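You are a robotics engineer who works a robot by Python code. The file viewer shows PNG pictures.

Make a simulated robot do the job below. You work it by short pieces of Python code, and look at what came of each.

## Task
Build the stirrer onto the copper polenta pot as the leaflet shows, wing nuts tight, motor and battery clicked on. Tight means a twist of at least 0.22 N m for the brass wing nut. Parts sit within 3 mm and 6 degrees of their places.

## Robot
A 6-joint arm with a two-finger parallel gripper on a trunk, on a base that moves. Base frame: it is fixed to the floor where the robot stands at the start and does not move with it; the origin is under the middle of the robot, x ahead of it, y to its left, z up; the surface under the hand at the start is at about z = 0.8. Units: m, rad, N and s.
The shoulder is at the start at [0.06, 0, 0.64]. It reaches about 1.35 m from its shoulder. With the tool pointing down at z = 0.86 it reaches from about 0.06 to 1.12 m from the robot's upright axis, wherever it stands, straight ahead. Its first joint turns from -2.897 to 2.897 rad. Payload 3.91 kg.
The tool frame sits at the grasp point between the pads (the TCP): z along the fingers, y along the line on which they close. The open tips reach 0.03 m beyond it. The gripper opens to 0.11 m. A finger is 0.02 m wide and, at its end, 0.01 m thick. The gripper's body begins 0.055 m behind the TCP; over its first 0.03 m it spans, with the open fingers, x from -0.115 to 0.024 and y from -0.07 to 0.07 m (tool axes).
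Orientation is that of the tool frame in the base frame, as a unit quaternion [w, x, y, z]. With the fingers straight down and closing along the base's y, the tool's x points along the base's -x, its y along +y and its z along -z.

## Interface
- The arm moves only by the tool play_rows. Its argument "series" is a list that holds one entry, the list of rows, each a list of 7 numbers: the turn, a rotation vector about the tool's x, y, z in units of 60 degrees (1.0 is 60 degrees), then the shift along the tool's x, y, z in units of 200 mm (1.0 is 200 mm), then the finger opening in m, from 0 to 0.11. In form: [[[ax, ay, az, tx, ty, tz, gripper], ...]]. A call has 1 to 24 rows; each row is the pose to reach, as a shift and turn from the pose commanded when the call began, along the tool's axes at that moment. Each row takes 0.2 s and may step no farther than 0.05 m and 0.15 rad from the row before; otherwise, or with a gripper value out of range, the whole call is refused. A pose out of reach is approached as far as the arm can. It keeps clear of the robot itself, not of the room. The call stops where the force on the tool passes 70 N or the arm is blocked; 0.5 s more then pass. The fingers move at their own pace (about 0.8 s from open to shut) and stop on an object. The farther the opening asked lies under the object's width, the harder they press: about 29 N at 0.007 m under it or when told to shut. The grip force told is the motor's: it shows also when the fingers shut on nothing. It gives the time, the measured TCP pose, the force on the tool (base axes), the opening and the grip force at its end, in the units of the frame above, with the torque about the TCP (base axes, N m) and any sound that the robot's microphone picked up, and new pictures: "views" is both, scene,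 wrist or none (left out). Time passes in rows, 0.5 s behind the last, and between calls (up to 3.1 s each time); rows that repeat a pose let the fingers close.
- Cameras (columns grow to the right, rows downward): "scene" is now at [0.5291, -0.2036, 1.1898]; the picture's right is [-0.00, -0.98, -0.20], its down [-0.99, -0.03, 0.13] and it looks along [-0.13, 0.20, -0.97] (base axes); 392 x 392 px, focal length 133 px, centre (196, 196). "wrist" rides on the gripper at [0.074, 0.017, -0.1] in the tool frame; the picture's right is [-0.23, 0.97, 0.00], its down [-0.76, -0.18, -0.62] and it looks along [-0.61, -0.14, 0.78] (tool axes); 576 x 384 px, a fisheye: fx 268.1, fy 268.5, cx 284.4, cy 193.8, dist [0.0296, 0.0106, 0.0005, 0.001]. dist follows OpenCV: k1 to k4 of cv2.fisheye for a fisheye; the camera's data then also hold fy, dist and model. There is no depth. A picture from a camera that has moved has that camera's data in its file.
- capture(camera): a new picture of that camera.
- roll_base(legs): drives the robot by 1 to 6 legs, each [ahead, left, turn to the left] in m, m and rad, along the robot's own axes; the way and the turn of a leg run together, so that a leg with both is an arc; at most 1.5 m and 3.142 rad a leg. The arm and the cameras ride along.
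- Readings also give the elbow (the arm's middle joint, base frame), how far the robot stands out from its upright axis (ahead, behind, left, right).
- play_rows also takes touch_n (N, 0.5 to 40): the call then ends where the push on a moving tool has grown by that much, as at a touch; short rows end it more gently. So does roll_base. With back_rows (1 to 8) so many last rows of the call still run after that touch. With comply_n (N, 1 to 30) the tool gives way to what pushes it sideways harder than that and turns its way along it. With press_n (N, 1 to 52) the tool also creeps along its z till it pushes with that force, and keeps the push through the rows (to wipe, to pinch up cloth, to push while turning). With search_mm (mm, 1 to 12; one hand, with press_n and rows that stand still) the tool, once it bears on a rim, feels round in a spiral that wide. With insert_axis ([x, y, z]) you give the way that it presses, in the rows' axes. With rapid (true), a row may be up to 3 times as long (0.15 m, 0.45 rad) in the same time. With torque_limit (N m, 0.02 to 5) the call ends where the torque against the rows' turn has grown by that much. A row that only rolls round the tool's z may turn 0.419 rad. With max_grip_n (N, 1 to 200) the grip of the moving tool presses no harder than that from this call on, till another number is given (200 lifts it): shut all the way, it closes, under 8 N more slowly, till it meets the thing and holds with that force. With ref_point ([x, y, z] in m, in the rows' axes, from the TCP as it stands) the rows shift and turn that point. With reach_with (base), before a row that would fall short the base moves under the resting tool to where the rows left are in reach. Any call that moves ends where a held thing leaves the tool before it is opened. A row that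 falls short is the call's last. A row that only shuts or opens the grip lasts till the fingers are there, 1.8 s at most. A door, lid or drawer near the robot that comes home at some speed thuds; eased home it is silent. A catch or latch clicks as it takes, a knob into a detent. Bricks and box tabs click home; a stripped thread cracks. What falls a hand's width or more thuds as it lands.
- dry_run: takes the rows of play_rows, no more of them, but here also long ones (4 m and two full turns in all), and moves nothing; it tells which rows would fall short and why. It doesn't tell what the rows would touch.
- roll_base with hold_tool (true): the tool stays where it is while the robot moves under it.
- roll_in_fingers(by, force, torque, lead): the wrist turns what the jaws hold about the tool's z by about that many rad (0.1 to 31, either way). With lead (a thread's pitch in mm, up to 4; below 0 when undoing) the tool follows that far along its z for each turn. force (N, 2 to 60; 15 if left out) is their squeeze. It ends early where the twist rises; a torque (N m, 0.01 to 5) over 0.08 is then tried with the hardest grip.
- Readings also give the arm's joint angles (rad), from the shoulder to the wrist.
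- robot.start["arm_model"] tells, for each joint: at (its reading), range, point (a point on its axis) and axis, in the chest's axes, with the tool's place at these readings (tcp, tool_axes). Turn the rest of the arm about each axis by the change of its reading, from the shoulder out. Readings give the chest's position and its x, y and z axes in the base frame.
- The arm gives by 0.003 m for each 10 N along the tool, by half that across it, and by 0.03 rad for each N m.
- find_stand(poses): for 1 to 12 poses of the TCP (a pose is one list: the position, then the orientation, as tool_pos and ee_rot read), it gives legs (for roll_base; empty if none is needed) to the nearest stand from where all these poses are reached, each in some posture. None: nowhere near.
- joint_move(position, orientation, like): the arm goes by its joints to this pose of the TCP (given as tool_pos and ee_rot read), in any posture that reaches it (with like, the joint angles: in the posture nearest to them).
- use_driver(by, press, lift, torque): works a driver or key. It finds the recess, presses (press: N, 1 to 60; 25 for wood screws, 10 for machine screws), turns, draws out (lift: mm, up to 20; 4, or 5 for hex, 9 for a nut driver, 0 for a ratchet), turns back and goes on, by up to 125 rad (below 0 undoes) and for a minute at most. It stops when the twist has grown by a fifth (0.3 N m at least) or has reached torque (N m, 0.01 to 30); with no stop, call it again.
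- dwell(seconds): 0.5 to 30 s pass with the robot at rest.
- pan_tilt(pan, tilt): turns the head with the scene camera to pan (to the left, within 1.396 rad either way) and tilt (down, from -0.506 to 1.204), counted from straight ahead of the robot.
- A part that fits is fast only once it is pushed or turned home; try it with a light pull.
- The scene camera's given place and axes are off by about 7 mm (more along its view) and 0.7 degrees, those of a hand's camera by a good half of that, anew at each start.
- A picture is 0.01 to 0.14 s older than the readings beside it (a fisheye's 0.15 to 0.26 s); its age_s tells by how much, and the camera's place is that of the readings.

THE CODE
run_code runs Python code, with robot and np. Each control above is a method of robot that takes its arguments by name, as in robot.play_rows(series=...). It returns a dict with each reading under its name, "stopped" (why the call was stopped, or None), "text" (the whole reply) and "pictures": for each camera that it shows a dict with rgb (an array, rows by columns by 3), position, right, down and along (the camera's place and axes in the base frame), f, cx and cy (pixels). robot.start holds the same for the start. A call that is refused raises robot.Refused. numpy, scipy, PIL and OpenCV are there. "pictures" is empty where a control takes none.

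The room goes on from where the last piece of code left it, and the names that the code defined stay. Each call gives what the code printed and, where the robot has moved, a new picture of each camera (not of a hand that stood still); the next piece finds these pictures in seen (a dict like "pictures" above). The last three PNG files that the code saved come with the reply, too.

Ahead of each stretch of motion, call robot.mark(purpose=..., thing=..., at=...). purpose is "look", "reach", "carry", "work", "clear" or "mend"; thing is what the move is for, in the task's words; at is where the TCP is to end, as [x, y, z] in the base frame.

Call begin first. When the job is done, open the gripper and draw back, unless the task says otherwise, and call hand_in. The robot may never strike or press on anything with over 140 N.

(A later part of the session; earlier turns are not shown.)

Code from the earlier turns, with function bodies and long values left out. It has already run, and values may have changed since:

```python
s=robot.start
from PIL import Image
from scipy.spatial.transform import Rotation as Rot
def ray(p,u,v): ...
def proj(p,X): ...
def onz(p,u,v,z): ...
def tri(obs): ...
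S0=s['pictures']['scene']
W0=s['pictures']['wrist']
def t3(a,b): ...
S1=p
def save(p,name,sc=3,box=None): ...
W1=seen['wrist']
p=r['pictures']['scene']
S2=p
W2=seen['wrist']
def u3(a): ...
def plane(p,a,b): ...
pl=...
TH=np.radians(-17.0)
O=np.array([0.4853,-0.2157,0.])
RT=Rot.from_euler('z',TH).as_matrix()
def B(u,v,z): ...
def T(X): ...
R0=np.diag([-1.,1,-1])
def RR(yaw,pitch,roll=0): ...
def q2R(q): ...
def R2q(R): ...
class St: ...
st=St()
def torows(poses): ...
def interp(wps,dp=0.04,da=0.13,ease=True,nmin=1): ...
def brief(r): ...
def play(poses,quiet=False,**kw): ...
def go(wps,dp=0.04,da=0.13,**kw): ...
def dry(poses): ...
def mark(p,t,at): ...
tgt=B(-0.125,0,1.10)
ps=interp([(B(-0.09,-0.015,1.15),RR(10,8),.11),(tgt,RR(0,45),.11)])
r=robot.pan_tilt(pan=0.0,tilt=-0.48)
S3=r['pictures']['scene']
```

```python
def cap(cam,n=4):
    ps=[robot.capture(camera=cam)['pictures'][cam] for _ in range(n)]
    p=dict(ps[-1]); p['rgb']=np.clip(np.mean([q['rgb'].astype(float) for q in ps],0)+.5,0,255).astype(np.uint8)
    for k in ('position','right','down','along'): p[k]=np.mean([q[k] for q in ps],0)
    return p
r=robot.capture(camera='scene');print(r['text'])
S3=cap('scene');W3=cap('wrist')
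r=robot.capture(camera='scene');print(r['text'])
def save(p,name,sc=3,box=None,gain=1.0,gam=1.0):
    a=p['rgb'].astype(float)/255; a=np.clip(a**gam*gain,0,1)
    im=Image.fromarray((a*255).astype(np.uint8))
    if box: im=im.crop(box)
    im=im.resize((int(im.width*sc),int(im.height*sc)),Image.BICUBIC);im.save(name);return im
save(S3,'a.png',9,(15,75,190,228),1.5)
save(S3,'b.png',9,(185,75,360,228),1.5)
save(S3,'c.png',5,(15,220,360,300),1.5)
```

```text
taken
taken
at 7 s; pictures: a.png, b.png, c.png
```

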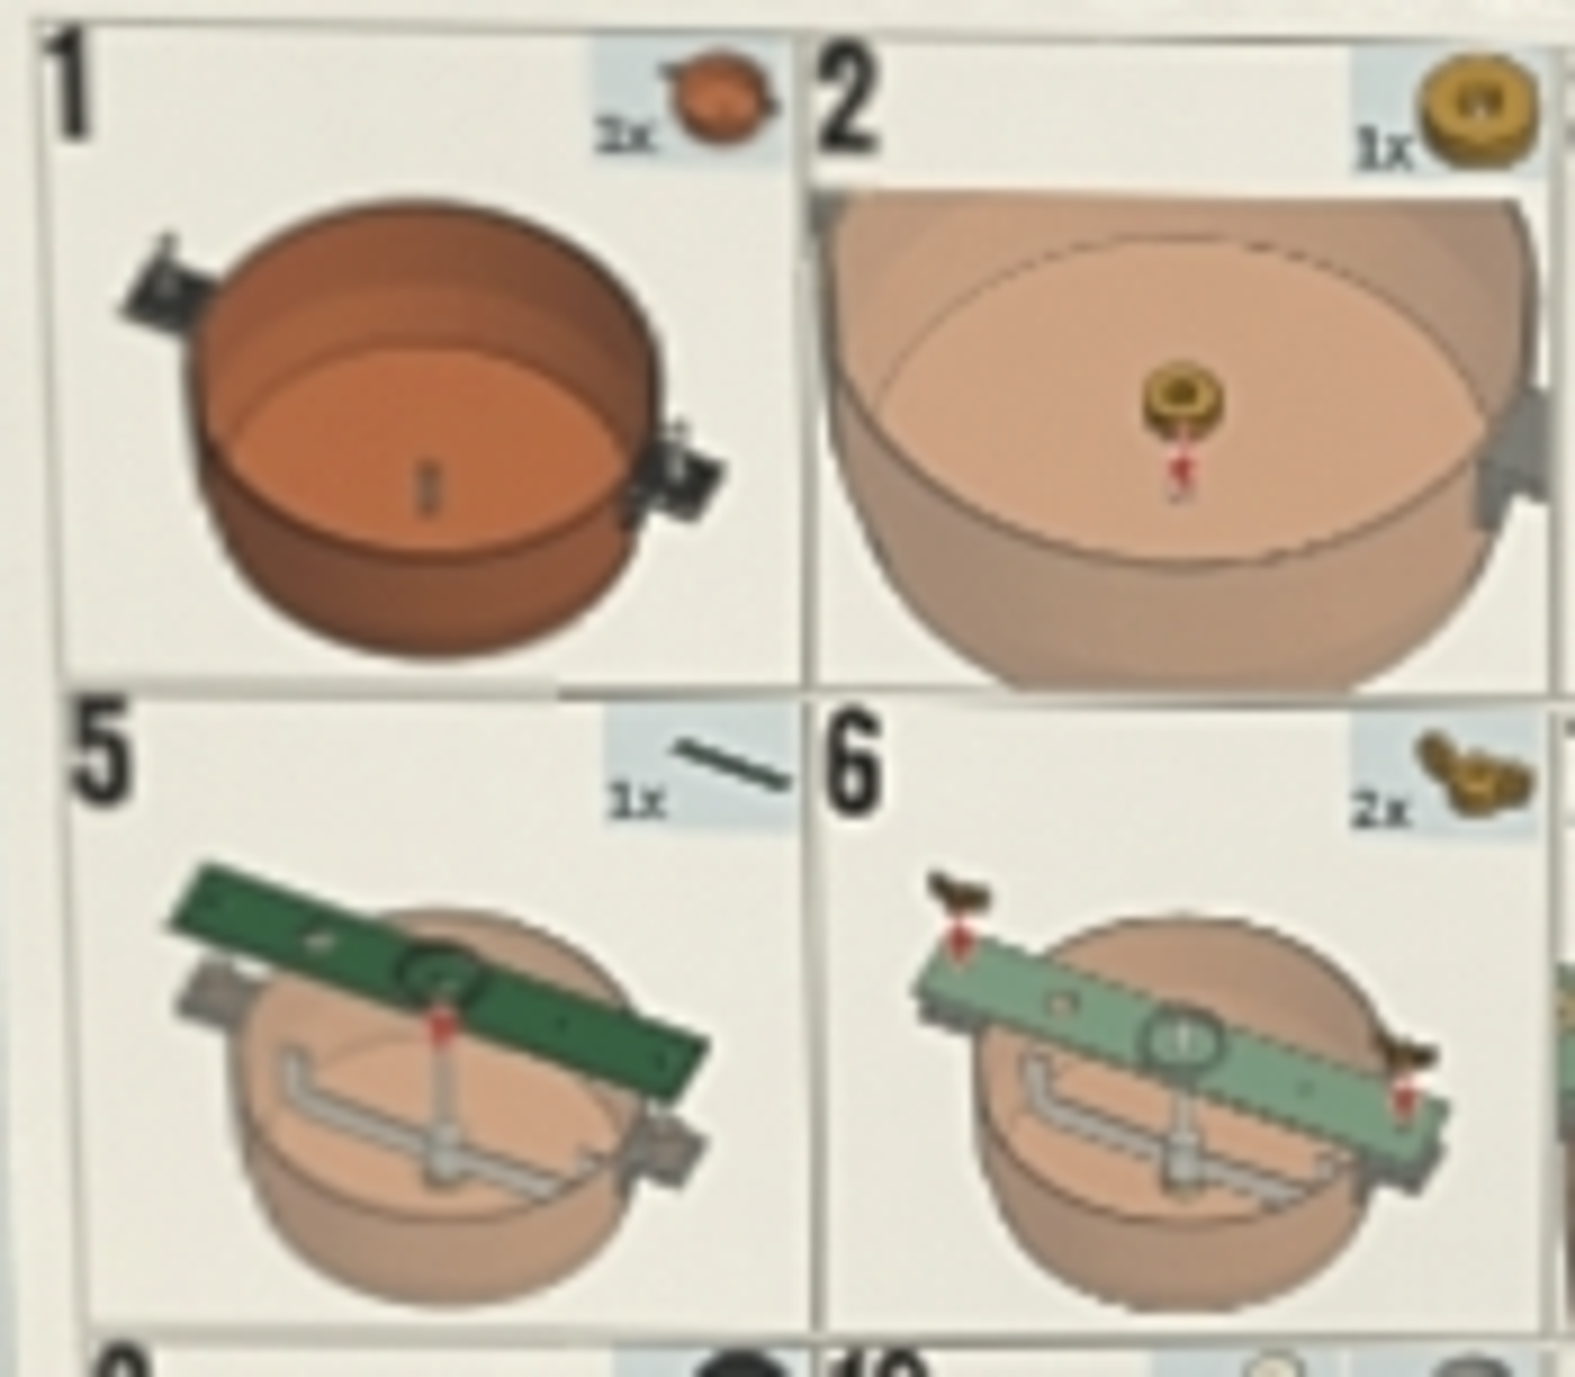

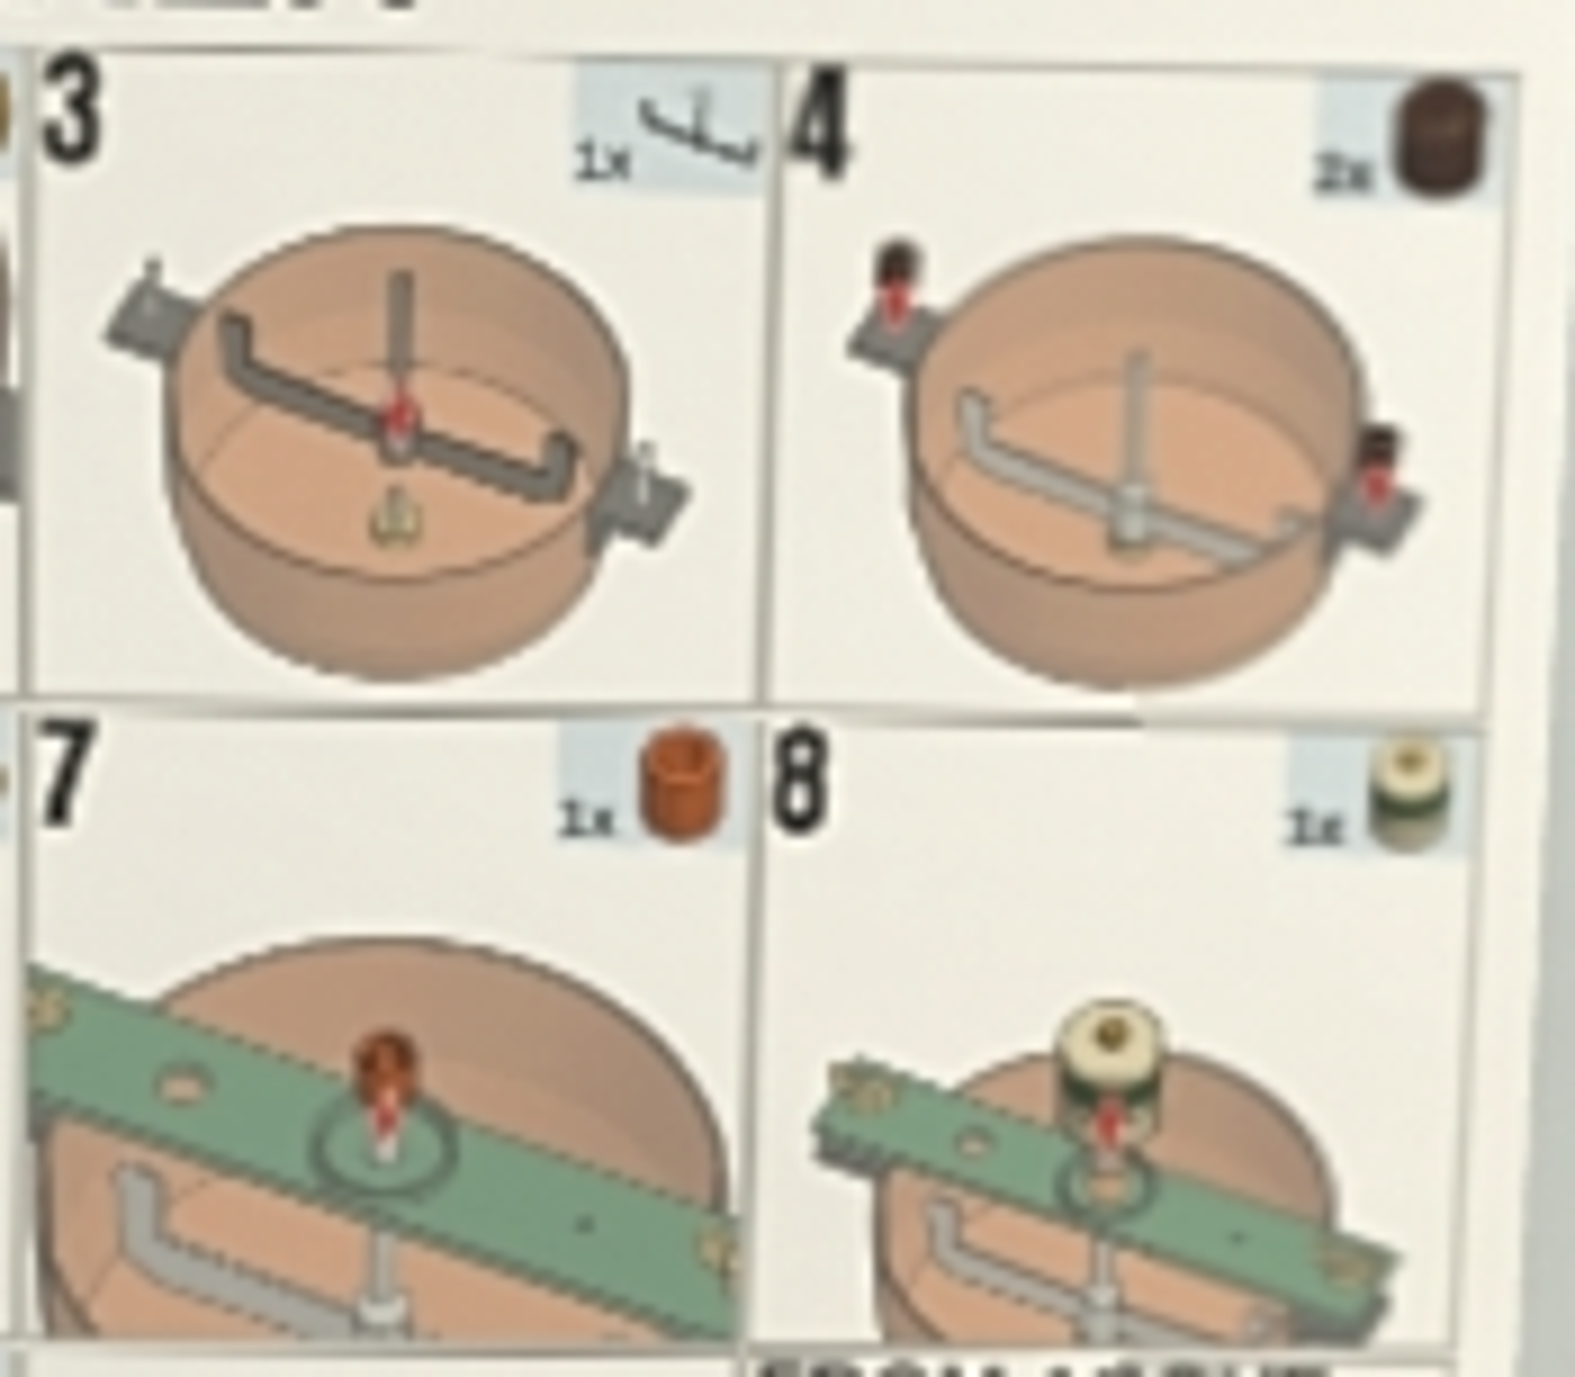

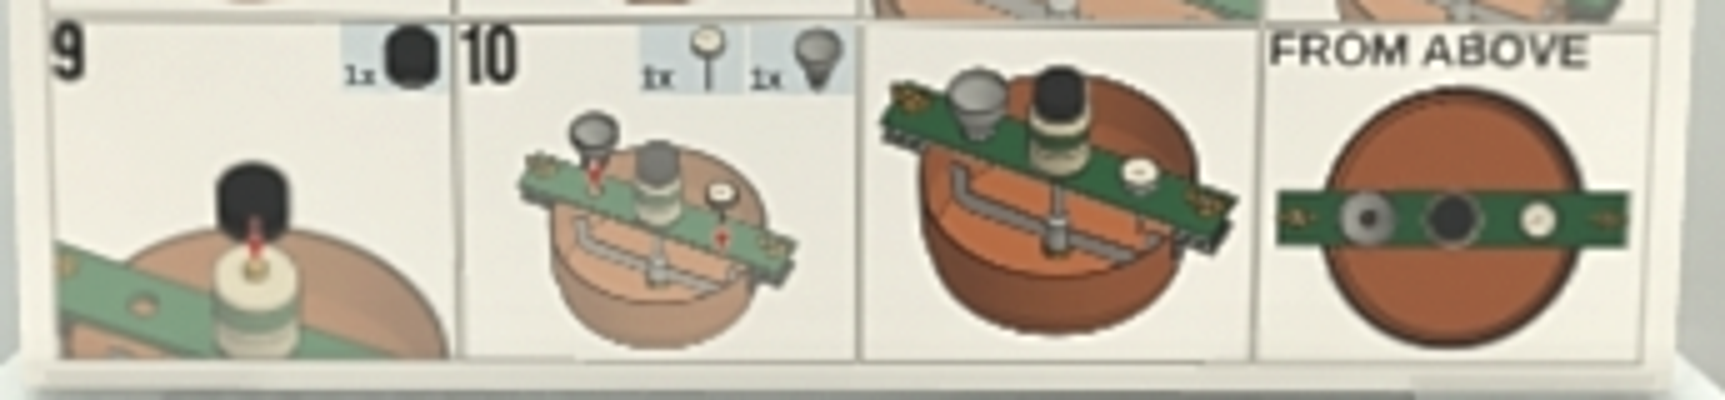

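```python
from PIL import ImageDraw
def view(p,name,box=None,sc=4,gain=1.0,gam=1.0,pts=None,lines=None,tick=10):
    if box is None: box=(0,0,p['rgb'].shape[1],p['rgb'].shape[0])
    box=tuple(int(b) for b in box)
    im=save(p,name,sc,box,gain,gam); d=ImageDraw.Draw(im)
    f=lambda uv:((uv[0]+.5-box[0])*sc,(uv[1]+.5-box[1])*sc)
    if tick:
        for x in range((box[0]//tick+1)*tick,box[2],tick):
            X=f((x,0))[0]; d.line([(X,0),(X,6)],fill=(255,0,255)); d.text((X-8,7),str(x),fill=(255,0,255))
        for y in range((box[1]//tick+1)*tick,box[3],tick):
            Y=f((0,y))[1]; d.line([(0,Y),(6,Y)],fill=(255,0,255)); d.text((8,Y-5),str(y),fill=(255,0,255))
    for X in (pts if pts is not None else []):
        x,y=f(proj(p,X)); d.line([(x-5,y),(x+5,y)],fill=(0,255,255)); d.line([(x,y-5),(x,y+5)],fill=(0,255,255))
    for L in (lines or []):
        d.line([f(q) for q in proj(p,np.array(L))],fill=(0,255,255))
    im.save(name); return im
view(W3,'a.png',(100,0,330,230),6)
view(W3,'b.png',(340,0,576,230),6)
```

```text
at 7 s; pictures: a.png, b.png
```

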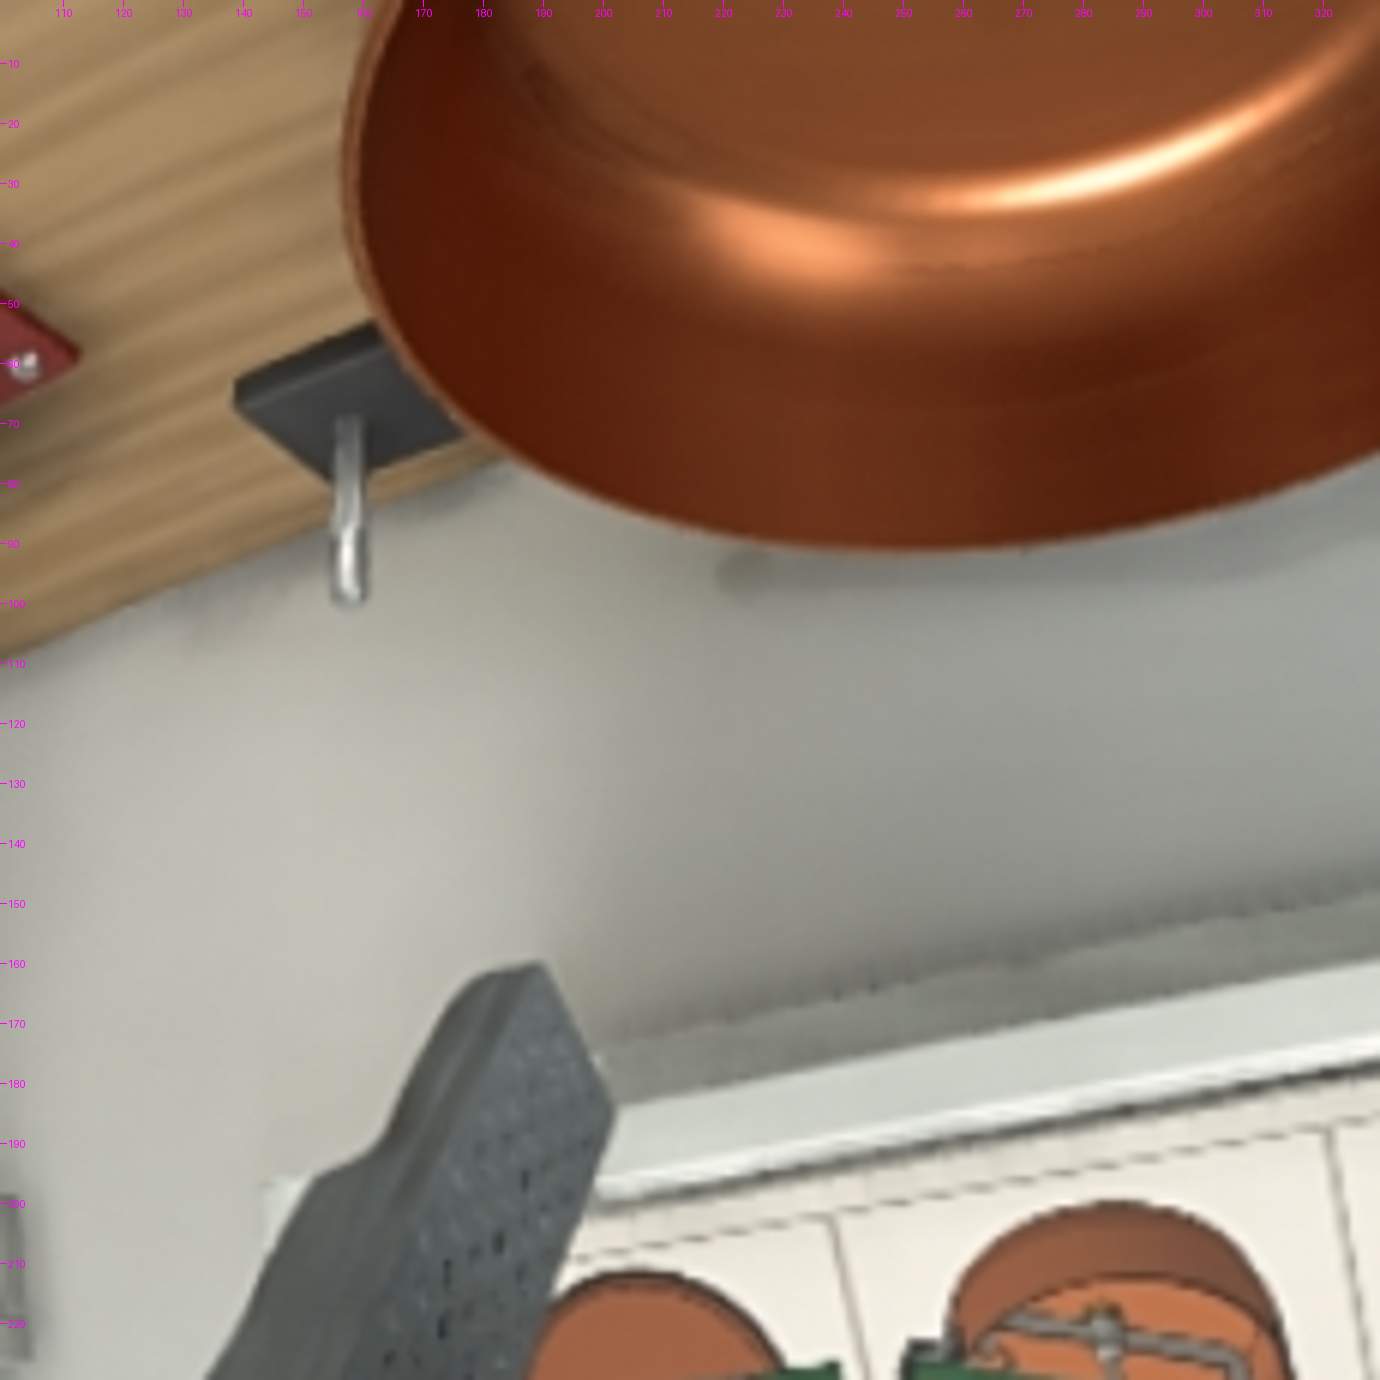

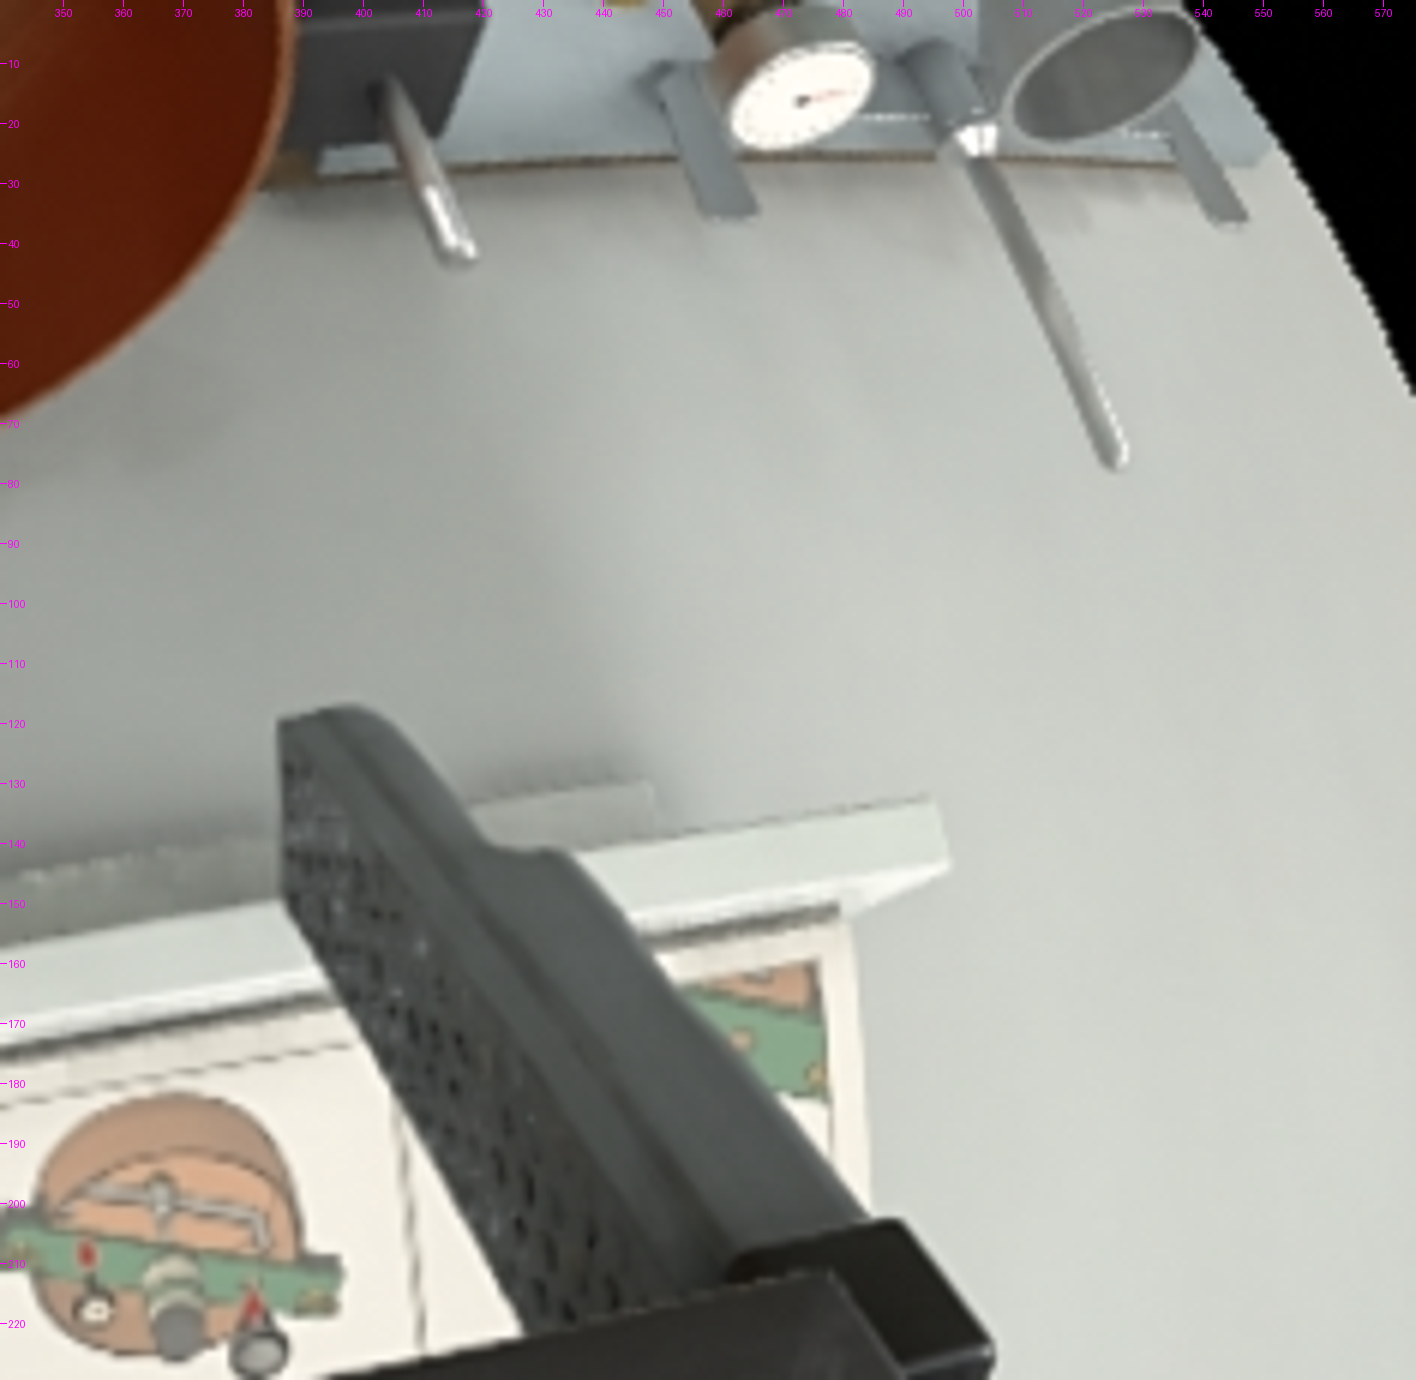

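```python
def tt(n,*o):
    X,res=tri(o);print(n,T(X),res);return T(X)
tt('studR top',(W3,157.6,99),(W0,180,110.7),(S0,*u3((960,703))),(S2,*u3((808,639))))
tt('studR base',(W3,157.5,69.8),(W0,*u3((566,303))),(S2,*u3((782,622))))
tt('studL top',(W3,416.2,41.8),(W2,412.3,125.3),(S2,*u3((335,493))))
tt('studL base',(W3,403.5,14),(W2,402.5,115.5),(S2,*u3((370,493))))
tt('thermo',(W3,473.3,16.3),(W2,455.6,132.4),(S2,*u3((223,425))))
tt('paddle top',(W3,525,76),(W2,505,198.3))
tt('paddle base',(W3,494,9.5),(W2,470,158))
tt('paddle tipL',(W3,544,36),(W2,513.5,177))
tt('funnel top',(W3,523.5,12),(W2,493.3,136))
tt('shelf corner L top',(W3,497.8,143.5),(S0,*u3((130,360))))
tt('shelf corner R top',(S3,376.7,314),(W0,*u3((304,588))))
tt('shelf corner R bot',(S3,373,322.5),(W0,*u3((320,563))),(W3,143.5,197))
for n,uv,z in [('washer',(431.8,134),.812),('sp1',(511,127),.82),('sp2',(527.7,161.5),.82),('wn1',(522,130.3),.812),('wn2',(547.5,109.5),.812),('batt',(452.7,77),.845),('motor',(525.7,105.2),.875),('tray c1',(429,3),.802),('tray c2',(570.5,63.5),.802),('tray c3',(514.5,181),.802),('tray c4',(386,169),.802)]:
    print(n,T(onz(W2,*uv,z)))
# rim fit
from scipy.optimize import least_squares
rimW0=[u3(a) for a in [(615,285),(885,17),(1178,280),(900,549),(700,97),(1100,103),(680,455),(1130,435)]]
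rimW3=[(156.5,25),(170,64),(200,84),(250,91.3),(300,84),(350,64.8),(380,34.5),(389,3)]
def f(x): return [np.linalg.norm(T(onz(p,*uv,x[2]))[:2]-x[:2])-x[3] for p,L in((W0,rimW0),(W3,rimW3)) for uv in L]
o=least_squares(f,[0,0,.92,.12]);print('rim',o.x,np.round(o.fun,4))
print('table back',T(onz(W0,200,162.5,.8)),'front',T(onz(S2,*u3((800,790)),.8)),T(onz(S2,*u3((200,625)),.8)))
```

```text
studR top [-0.0013 -0.1532  0.9465] [[-1.0, -0.4], [0.9, 1.1], [0.6, 0.1], [-0.3, 0.3]]
studR base [-0.0006 -0.1561  0.9032] [[-1.8, 0.9], [0.7, 0.4], [-0.8, -0.3]]
studL top [-0.0013  0.1531  0.9445] [[-3.3, -2.2], [0.3, 2.1], [-2.2, 0.7]]
studL base [0.0004 0.1549 0.9019] [[-2.0, -1.2], [-0.3, 1.0], [-1.5, 0.2]]
thermo [0.0151 0.2645 0.8968] [[-2.2, -1.5], [-0.4, 0.6], [-2.5, -0.1]]
paddle top [0.1011 0.4006 0.9529] [[-0.2, -0.0], [0.2, -0.0]]
paddle base [0.1006 0.4035 0.8111] [[-0.4, -0.1], [0.3, -0.0]]
paddle tipL [0.1021 0.5045 0.8686] [[-0.1, -0.0], [0.1, -0.0]]
funnel top [0.0075 0.3565 0.8943] [[-0.9, -0.2], [0.7, -0.0]]
shelf corner L top [0.0423 0.245  1.0663] [[-2.0, -1.9], [-4.6, -0.6]]
shelf corner R top [ 0.062  -0.2367  1.0462] [[0.0, 0.7], [-0.3, 0.6]]
shelf corner R bot [ 0.0478 -0.217   1.0513] [[4.5, 2.9], [1.7, 2.9], [-0.3, -0.8]]
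washer [0.0584 0.2776 0.812 ]
sp1 [0.0052 0.4748 0.82  ]
sp2 [0.0805 0.593  0.82  ]
wn1 [0.0084 0.5254 0.812 ]
wn2 [-0.0578  0.5832  0.812 ]
batt [-0.0668  0.2601  0.845 ]
motor [-0.0606  0.4266  0.875 ]
tray c1 [-0.1786  0.2064  0.802 ]
tray c2 [-0.1791  0.6139  0.802 ]
tray c3 [0.1528 0.6087 0.802 ]
tray c4 [0.1562 0.2058 0.802 ]
rim [-0.0012  0.0015  0.9074  0.1318] [ 0.001   0.0009 -0.0018 -0.0008  0.0007 -0.0022 -0.     -0.0002 -0.0012
 -0.0001  0.0014 -0.0007 -0.0031  0.0032  0.0015  0.0013]
table back [ 0.1686 -0.1844  0.8   ] front [-0.1884 -0.3105  0.8   ] [-0.1898  0.3455  0.8   ]
at 7 s; pictures: none, as the robot has not moved
```

```python
LOG=[]
def log(r): LOG.append({k:r[k] for k in r if k not in('pictures','text')})
log(s);log(st.r);print(st.r['stands out'])
_play=play
def play(poses,**kw):
    r=_play(poses,**kw);log(r);return r
def head(pan,tilt):
    r=robot.pan_tilt(pan=pan,tilt=tilt);st.r=r;log(r);print('head',r['head pan, tilt'],r['stands out'],r['ft_force'],r['stopped']);return r
tgt=B(-0.07,0.42,1.01)
mark('reach','brass washer',tgt)
head(0,0.2)
r=go([(B(-0.13,0.2,1.07),RR(0,28),.11),(tgt,RR(0,5),.11)]);print(r['stands out'])
V={}
def snap(n):
    for c,k in(('wrist','W'),('scene','S')):
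        p=cap(c);p['r']={k_:v for k_,v in st.r.items() if k_ not in('pictures','text')};V[k+str(n)]=p
    return V['W'+str(n)],V['S'+str(n)]
W4,S4=snap(4)
view(W4,'a.png',(60,0,540,260),3.5);view(S4,'b.png',(50,50,350,300),5)
```

```text
[0.423, 0.305, 0.305, 0.305]
head [0.0, 0.202] [0.423, 0.305, 0.305, 0.305] [0.2, -0.5, -0.1] None
t 12.2 T [-0.0713  0.4204  1.0116] F(T) [-0.0798  0.603  -0.5   ] tq [0.0, 0.0, -0.01] w 0.11 gf 0.0 q [-0.433, -0.148, 0.0, 1.833, -0.066, 1.389, 0.742] stopped None
  > joints allow a turn about the tool's z of: [2.269, -3.665]
[0.655, 0.305, 0.305, 0.305]
at 12 s; pictures: scene, wrist, a.png, b.png
```

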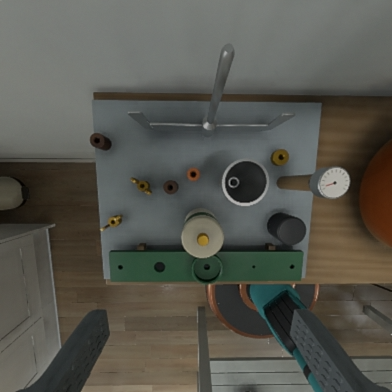

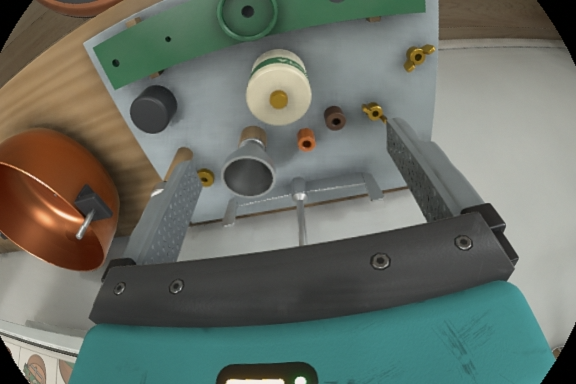

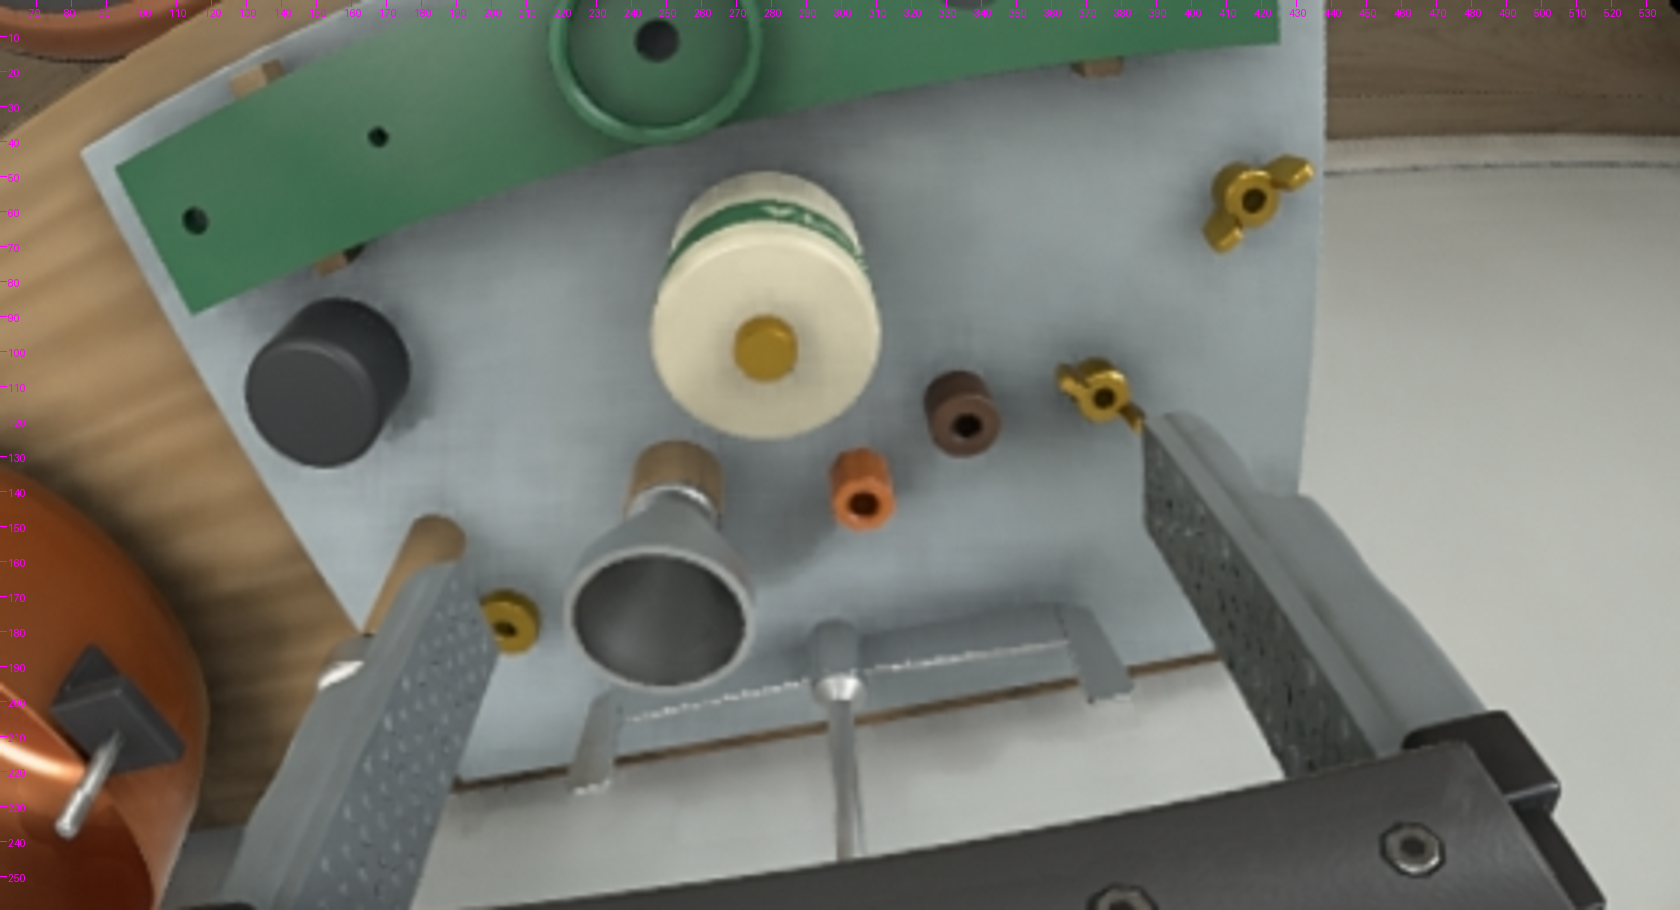

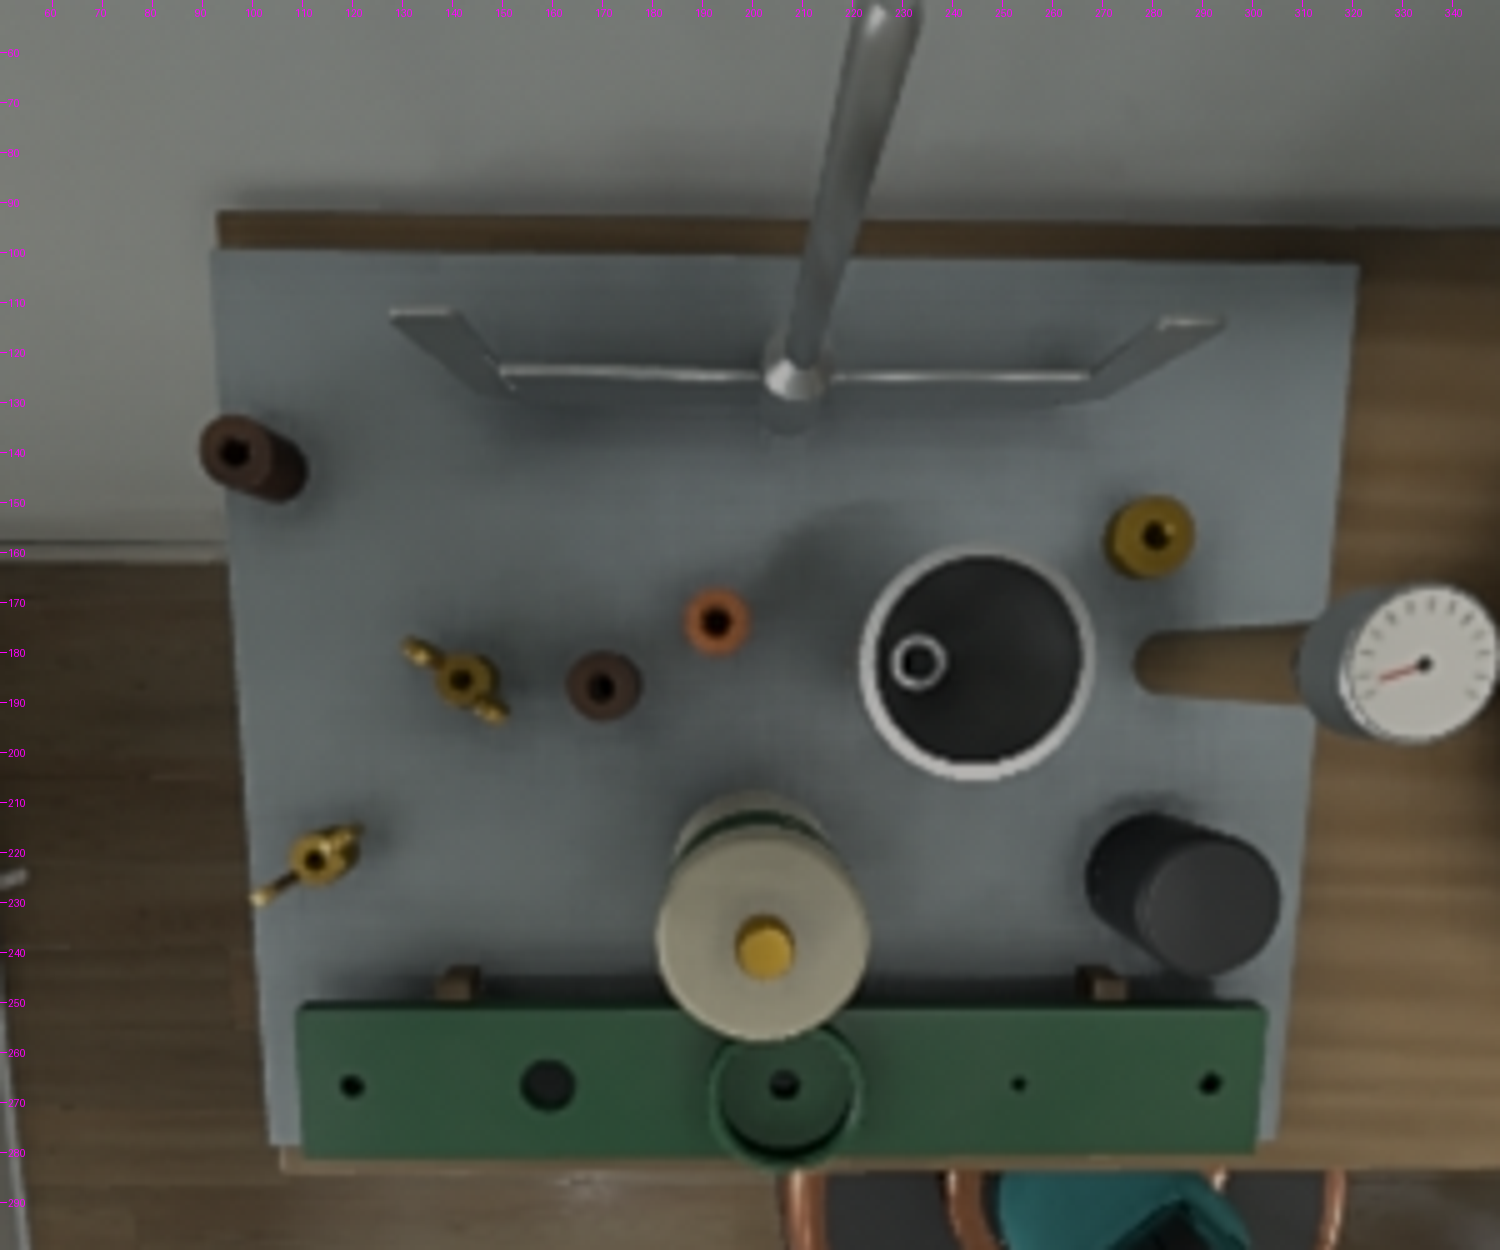

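```python
from scipy import ndimage as ndi
V.update(W0=W0,W2=W2,W3=W3,S0=S0,S1=S1,S2=S2,S3=S3)
W02=dict(W0);W02['rgb']=((W0['rgb'].astype(float)+W1['rgb']+W2['rgb'])/3).astype(np.uint8)
for k in('position','right','down','along'):W02[k]=(W0[k]+W1[k]+W2[k])/3
V['W0']=W02
def blob(p,u,v,rad=5,sign=1,frac=.5):
    g=p['rgb'].astype(float).mean(2)*sign
    k=4;xs=np.arange(-rad*k,rad*k+1)/k;X,Y=np.meshgrid(u+xs,v+xs)
    a=ndi.map_coordinates(g,[Y,X],order=3,mode='nearest');rr=np.hypot(X-u,Y-v)
    inner=np.where(rr<=rad*.4,a,1e9);i0=np.unravel_index(inner.argmin(),a.shape);lo=a[i0];hi=np.percentile(a[(rr>rad*.75)&(rr<=rad)],30)
    lab,_=ndi.label((a<lo+frac*(hi-lo))&(rr<=rad));m=ndi.binary_fill_holes(lab==lab[i0])
    return X[m].mean(),Y[m].mean(),np.sqrt(m.sum()/np.pi)/k*2
OBS={}
def ob(n,vw,u,v,rad=0,sg=.5):
    if rad:
        a,b,d=blob(V[vw],u,v,rad)
        if np.hypot(a-u,b-v)>1.0: print('moved',n,vw,a-u,b-v)
        u,v=a,b;sg=.3
    OBS.setdefault(n,{})[vw]=(u,v,sg)
def px(x,y,box,sc): return (x/sc+box[0]-.5,y/sc+box[1]-.5)
w4=lambda x,y:px(x,y,(60,0),3.5); s4=lambda x,y:px(x,y,(50,50),5); w0=lambda x,y:px(x,y,(380,0),6); x3=lambda x,y:u3((x,y))
for n,L in dict(
 bR=[('W4',w4(195,220),6),('S4',s4(1210,1083),4),('W0',w0(448,206),4),('S0',x3(408,634),3),('S2',x3(283,608),3),('S1',x3(159,1067),5)],
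 bT=[('W4',w4(378,137),5),('S4',s4(1019,1084),3),('W0',w0(633,269),3),('S0',x3(353,612),2),('S2',x3(207,586),2),('S1',x3(77,1024),3)],
 bC=[('W4',w4(657,40),9),('S4',s4(784,1085),5),('W0',w0(823,346),5),('S0',x3(286,587),3),('S2',x3(112,559),4)],
 bF=[('S4',s4(548,1085),8),('W0',w0(979,415),6),('S0',x3(226,563),4),('S2',x3(15,530),5)],
 bL=[('S4',s4(351,1086),4),('W0',w0(1088,467),4),('S0',x3(178,545),2)],
 washer=[('W4',w4(506,629),0),('S4',s4(1156,535),0),('W0',w0(314,807),0)],
 sp1=[('W4',w4(966,424),7),('S4',s4(602,687),5),('W0',w0(789,764),0)],
 sp2=[('S4',s4(235,452),5),('W0',w0(887,973),0)],
 coup=[('W4',w4(863,503),6),('S4',s4(717,622),5)],
 wn1=[('W4',w4(1104,398),5),('S4',s4(461,680),4),('W0',w0(857,784),0)],
 wn2=[('W4',w4(1253,201),5),('S4',s4(315,860),4),('W0',w0(1007,660),0)],
 thermo=[('S4',s4(1424,664),3),('W0',w0(457,797),0),('W3',(473.3,16.3),0),('S2',x3(223,425),0),('S0',x3(381,479),0)],
 motortop=[('W4',w4(766,353),0),('S4',s4(765,951),0),('W0',w0(878,635),0),('S0',x3(235,514),0),('S2',x3(14,465),0)],
 funnel=[('W4',w4(659,619),0),('S4',s4(977,661),0),('W0',w0(681,819),0),('W3',(523.5,12),0),('S2',x3(90,382),0),('S0',x3(291,448),0)],
 trayFR=[('W4',w4(82,150),0),('S4',s4(1274,1139),0),('W0',w0(297,18),0),('S0',x3(449,673),0),('S2',x3(340,650),0)],
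 trayFL=[('S4',s4(271,1144),0),('W0',w0(1147,384),0)],
 trayBL=[('S4',s4(211,250),0),('W0',w0(810,1091),0)],
 trayBR=[('S4',s4(1359,264),0),('W0',w0(42,1016),0),('S3',(115,334.3),0),('W3',(392.3,28),0)],
 padtop=[('W3',(525,76),0),('W0',w0(752,1192),0),('S4',(227.5,50),0)],
 studLtop=[('W3',(416.2,41.8),0),('W4',w4(67,828),0),('S2',x3(335,493),0)],
 studLbase=[('W3',(403.5,14),0),('W4',w4(113,742),0)],
 studRtop=[('W3',(157.6,99),0),('W0',(180,111.2),0),('S0',x3(960,703),0),('S2',x3(808,639),0)],
 pin=[('W0',x3(893,270),0),('S0',x3(683,587),0),('S2',x3(584,548),0)],
 red1=[('W0',x3(415,301),0),('S0',x3(1035,661),0),('S2',x3(870,605),0),('W3',(103.8,60.3),0)],
 red2=[('W0',x3(391,150),0),('S0',x3(980,762),0),('S2',x3(831,690),0)],
).items():
    for vw,uv,rad in L: ob(n,vw,*uv,rad)
CAL={'W':np.zeros(6),'S':np.zeros(6)}
def cc(p,c=None):
    if isinstance(p,str): p=V[p]
    if c is None: c=CAL['W' if p.get('model')=='fisheye' else 'S']
    M=np.stack([p['right'],p['down'],p['along']],1);U_,_,Vt=np.linalg.svd(M);M=U_@Vt;q=dict(p)
    q['position']=p['position']+M@c[:3];M=M@Rot.from_rotvec(c[3:]).as_matrix();q['right'],q['down'],q['along']=M.T
    return q
P={}
def ba(show=True):
    names=[n for n in OBS if len(OBS[n])>1]
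    x0=np.r_[CAL['W'],CAL['S'],np.concatenate([tri([(cc(vw),o[0],o[1]) for vw,o in OBS[n].items()])[0] for n in names])]
    vs={vw for n in names for vw in OBS[n]}
    def f(x):
        C={vw:cc(vw,x[:6] if vw[0]=='W' else x[6:12]) for vw in vs};o=[]
        for i,n in enumerate(names):
            for vw,(u,v,sg) in OBS[n].items(): o.append((proj(C[vw],x[12+3*i:15+3*i])-[u,v])/sg)
        return np.r_[np.concatenate(o),x[:3]/.003,x[3:6]/.007,x[6:9]/.005,x[9:12]/.012]
    o=least_squares(f,x0,loss='soft_l1',f_scale=1.5,x_scale=.001);x=o.x;sd=np.sqrt(np.diag(np.linalg.inv(o.jac.T@o.jac)))
    CAL['W']=x[:6];CAL['S']=x[6:12];print('W',x[:6],sd[:6]);print('S',x[6:12],sd[6:12])
    for i,n in enumerate(names):
        X=x[12+3*i:15+3*i];P[n]=T(X)
        if show is True or (show and n in show): print(n,P[n],np.round(sd[12+3*i:15+3*i]*1e3,1),{vw:np.round(proj(cc(vw),X)-o_[:2],1).tolist() for vw,o_ in OBS[n].items()})
ba()
```

```text
W [-0.0057 -0.0011  0.0026 -0.0124  0.0049  0.0015] [0.0019 0.0009 0.0008 0.0031 0.0011 0.0009]
S [-0.0005  0.     -0.0053  0.0033  0.0076 -0.0075] [0.0019 0.0006 0.0007 0.0027 0.0012 0.0009]
bR [-0.1327  0.2452  0.8325] [1.  1.6 0.7] {'W4': [-0.0, -0.0], 'S4': [0.1, -0.2], 'W0': [0.2, -0.1], 'S0': [0.3, -0.0], 'S2': [0.1, -0.1], 'S1': [-0.1, -0.0]}
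bT [-0.1327  0.3142  0.8326] [1.  1.6 0.7] {'W4': [0.0, -0.1], 'S4': [0.2, -0.1], 'W0': [0.2, -0.1], 'S0': [0.2, -0.1], 'S2': [0.1, -0.2], 'S1': [-0.1, -0.1]}
bC [-0.133   0.398   0.8333] [1.1 1.6 0.8] {'W4': [-0.0, 0.0], 'S4': [0.0, -0.2], 'W0': [0.2, -0.2], 'S0': [0.1, 0.1], 'S2': [-0.1, -0.1]}
bF [-0.1327  0.4822  0.8328] [1.1 1.8 1. ] {'S4': [0.0, -0.0], 'W0': [-0.1, -0.0], 'S0': [0.0, 0.0], 'S2': [-0.1, -0.0]}
bL [-0.1325  0.5509  0.8334] [1.2 1.8 1.2] {'S4': [-0.0, 0.1], 'W0': [-0.2, -0.0], 'S0': [-0.1, -0.1]}
washer [0.0615 0.2704 0.8197] [1.2 1.7 1.3] {'W4': [0.1, -0.2], 'S4': [0.2, -0.1], 'W0': [0.0, -0.0]}
sp1 [0.008  0.4617 0.8305] [1.1 1.6 1.2] {'W4': [-0.1, -0.0], 'S4': [-0.1, -0.0], 'W0': [-0.0, 0.3]}
sp2 [0.0825 0.5773 0.8313] [2.  2.6 3.5] {'S4': [-0.0, 0.0], 'W0': [-0.1, 0.1]}
coup [0.0298 0.4227 0.8329] [1.1 1.6 1.4] {'W4': [0.1, -0.0], 'S4': [0.2, 0.0]}
wn1 [0.0102 0.5108 0.824 ] [1.1 1.6 1.3] {'W4': [-0.0, -0.0], 'S4': [-0.1, -0.0], 'W0': [0.0, 0.1]}
wn2 [-0.0538  0.5647  0.824 ] [1.1 1.7 1.2] {'W4': [0.0, -0.0], 'S4': [0.0, 0.0], 'W0': [-0.1, 0.2]}
thermo [0.0169 0.2586 0.9016] [0.9 1.7 0.9] {'S4': [0.0, 0.1], 'W0': [0.2, 0.1], 'W3': [-1.0, -0.3], 'S2': [-0.3, -0.2], 'S0': [-0.3, -0.1]}
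motortop [-0.058   0.4094  0.8883] [1.  1.7 0.9] {'W4': [0.1, 0.2], 'S4': [0.0, 0.1], 'W0': [0.3, 0.2], 'S0': [-0.0, 0.2], 'S2': [0.4, 0.3]}
funnel [0.0163 0.3582 0.8907] [1.  1.6 0.9] {'W4': [0.3, 0.4], 'S4': [-0.1, 0.8], 'W0': [0.6, 1.2], 'W3': [-1.0, -0.3], 'S2': [0.2, 0.1], 'S0': [-0.0, 0.4]}
trayFR [-0.1722  0.1993  0.8084] [1.2 1.7 0.9] {'W4': [-0.2, 0.1], 'S4': [-0.3, -0.3], 'W0': [0.5, 0.3], 'S0': [0.6, 0.9], 'S2': [0.1, 0.4]}
trayFL [-0.1725  0.5979  0.8101] [1.4 2.6 2. ] {'S4': [-0.2, 0.2], 'W0': [-0.5, 0.1]}
trayBL [0.151  0.5897 0.8182] [3.1 2.8 3.9] {'S4': [0.0, -0.1], 'W0': [0.0, -0.2]}
trayBR [0.1561 0.2005 0.81  ] [1.3 1.6 1.3] {'S4': [-0.0, -0.4], 'W0': [-0.0, -0.8], 'S3': [0.1, 0.2], 'W3': [0.1, 0.2]}
padtop [0.1057 0.3981 0.9543] [1.  1.6 1. ] {'W3': [-0.1, -0.0], 'W0': [0.2, 0.1], 'S4': [-0.0, 0.0]}
studLtop [0.0016 0.1502 0.949 ] [1.  1.7 0.9] {'W3': [-0.5, -0.0], 'W4': [-0.1, -0.1], 'S2': [-0.8, -0.2]}
studLbase [0.0016 0.1496 0.9085] [1.2 1.7 1.1] {'W3': [-0.0, 0.8], 'W4': [-0.0, -0.9]}
studRtop [ 0.0018 -0.1563  0.949 ] [0.9 1.8 1.1] {'W3': [-0.1, -0.1], 'W0': [-0.1, 0.5], 'S0': [-0.2, -0.0], 'S2': [-0.2, 0.3]}
pin [ 0.0038 -0.0033  0.834 ] [1.3 1.7 3.2] {'W0': [-0.1, -0.0], 'S0': [0.3, 0.0], 'S2': [-0.4, -0.0]}
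red1 [ 0.0338 -0.2936  0.8095] [1.2 2.3 2. ] {'W0': [0.0, 0.1], 'S0': [-0.4, 0.1], 'S2': [0.3, -0.2], 'W3': [-0.2, 0.1]}
red2 [-0.0619 -0.2927  0.8113] [1.6 2.9 3.5] {'W0': [0.1, -0.1], 'S0': [0.1, -0.1], 'S2': [0.1, 0.1]}
at 12 s; pictures: none, as the robot has not moved
```

```python
def tool(p):
    r=p['r'];return np.array(r['tool_pos']),q2R(r['ee_rot'])
tp,tR=tool(W4)
pts=[tp+tR@np.array([x,y,.03]) for x in(-.01,.01) for y in(-.055,.055,-.065,.065)]
view(cc(W4),'a.png',(80,100,540,340),3.5,pts=pts);view(cc(S4),'b.png',(30,280,370,392),5,gain=2,pts=pts)
for p in (W4,S4): print(tR.T@(p['position']-tp),tR.T@(cc(p)['position']-tp),tR.T@p['right'],tR.T@p['down'],tR.T@p['along'])
print(st.r['ee_rot'],R2q(st.R))
```

```text
[ 0.0734  0.0169 -0.1004] [ 0.0739  0.0112 -0.0977] [-0.2259  0.9742  0.    ] [-0.7603 -0.1762 -0.6253] [-0.6091 -0.1413  0.7805]
[-0.0906 -0.0006 -0.0287] [-0.0916 -0.0001 -0.034 ] [-0.0014 -1.     -0.0002] [ 0.98   -0.0012 -0.1994] [ 0.1993 -0.0004  0.98  ]
[0.045, 0.15, 0.988, -0.009] [np.float64(0.04314026605444568), np.float64(0.14766872932209918), np.float64(0.9880745394079686), np.float64(-0.0064473559603046866)]
at 12 s; pictures: a.png, b.png
```

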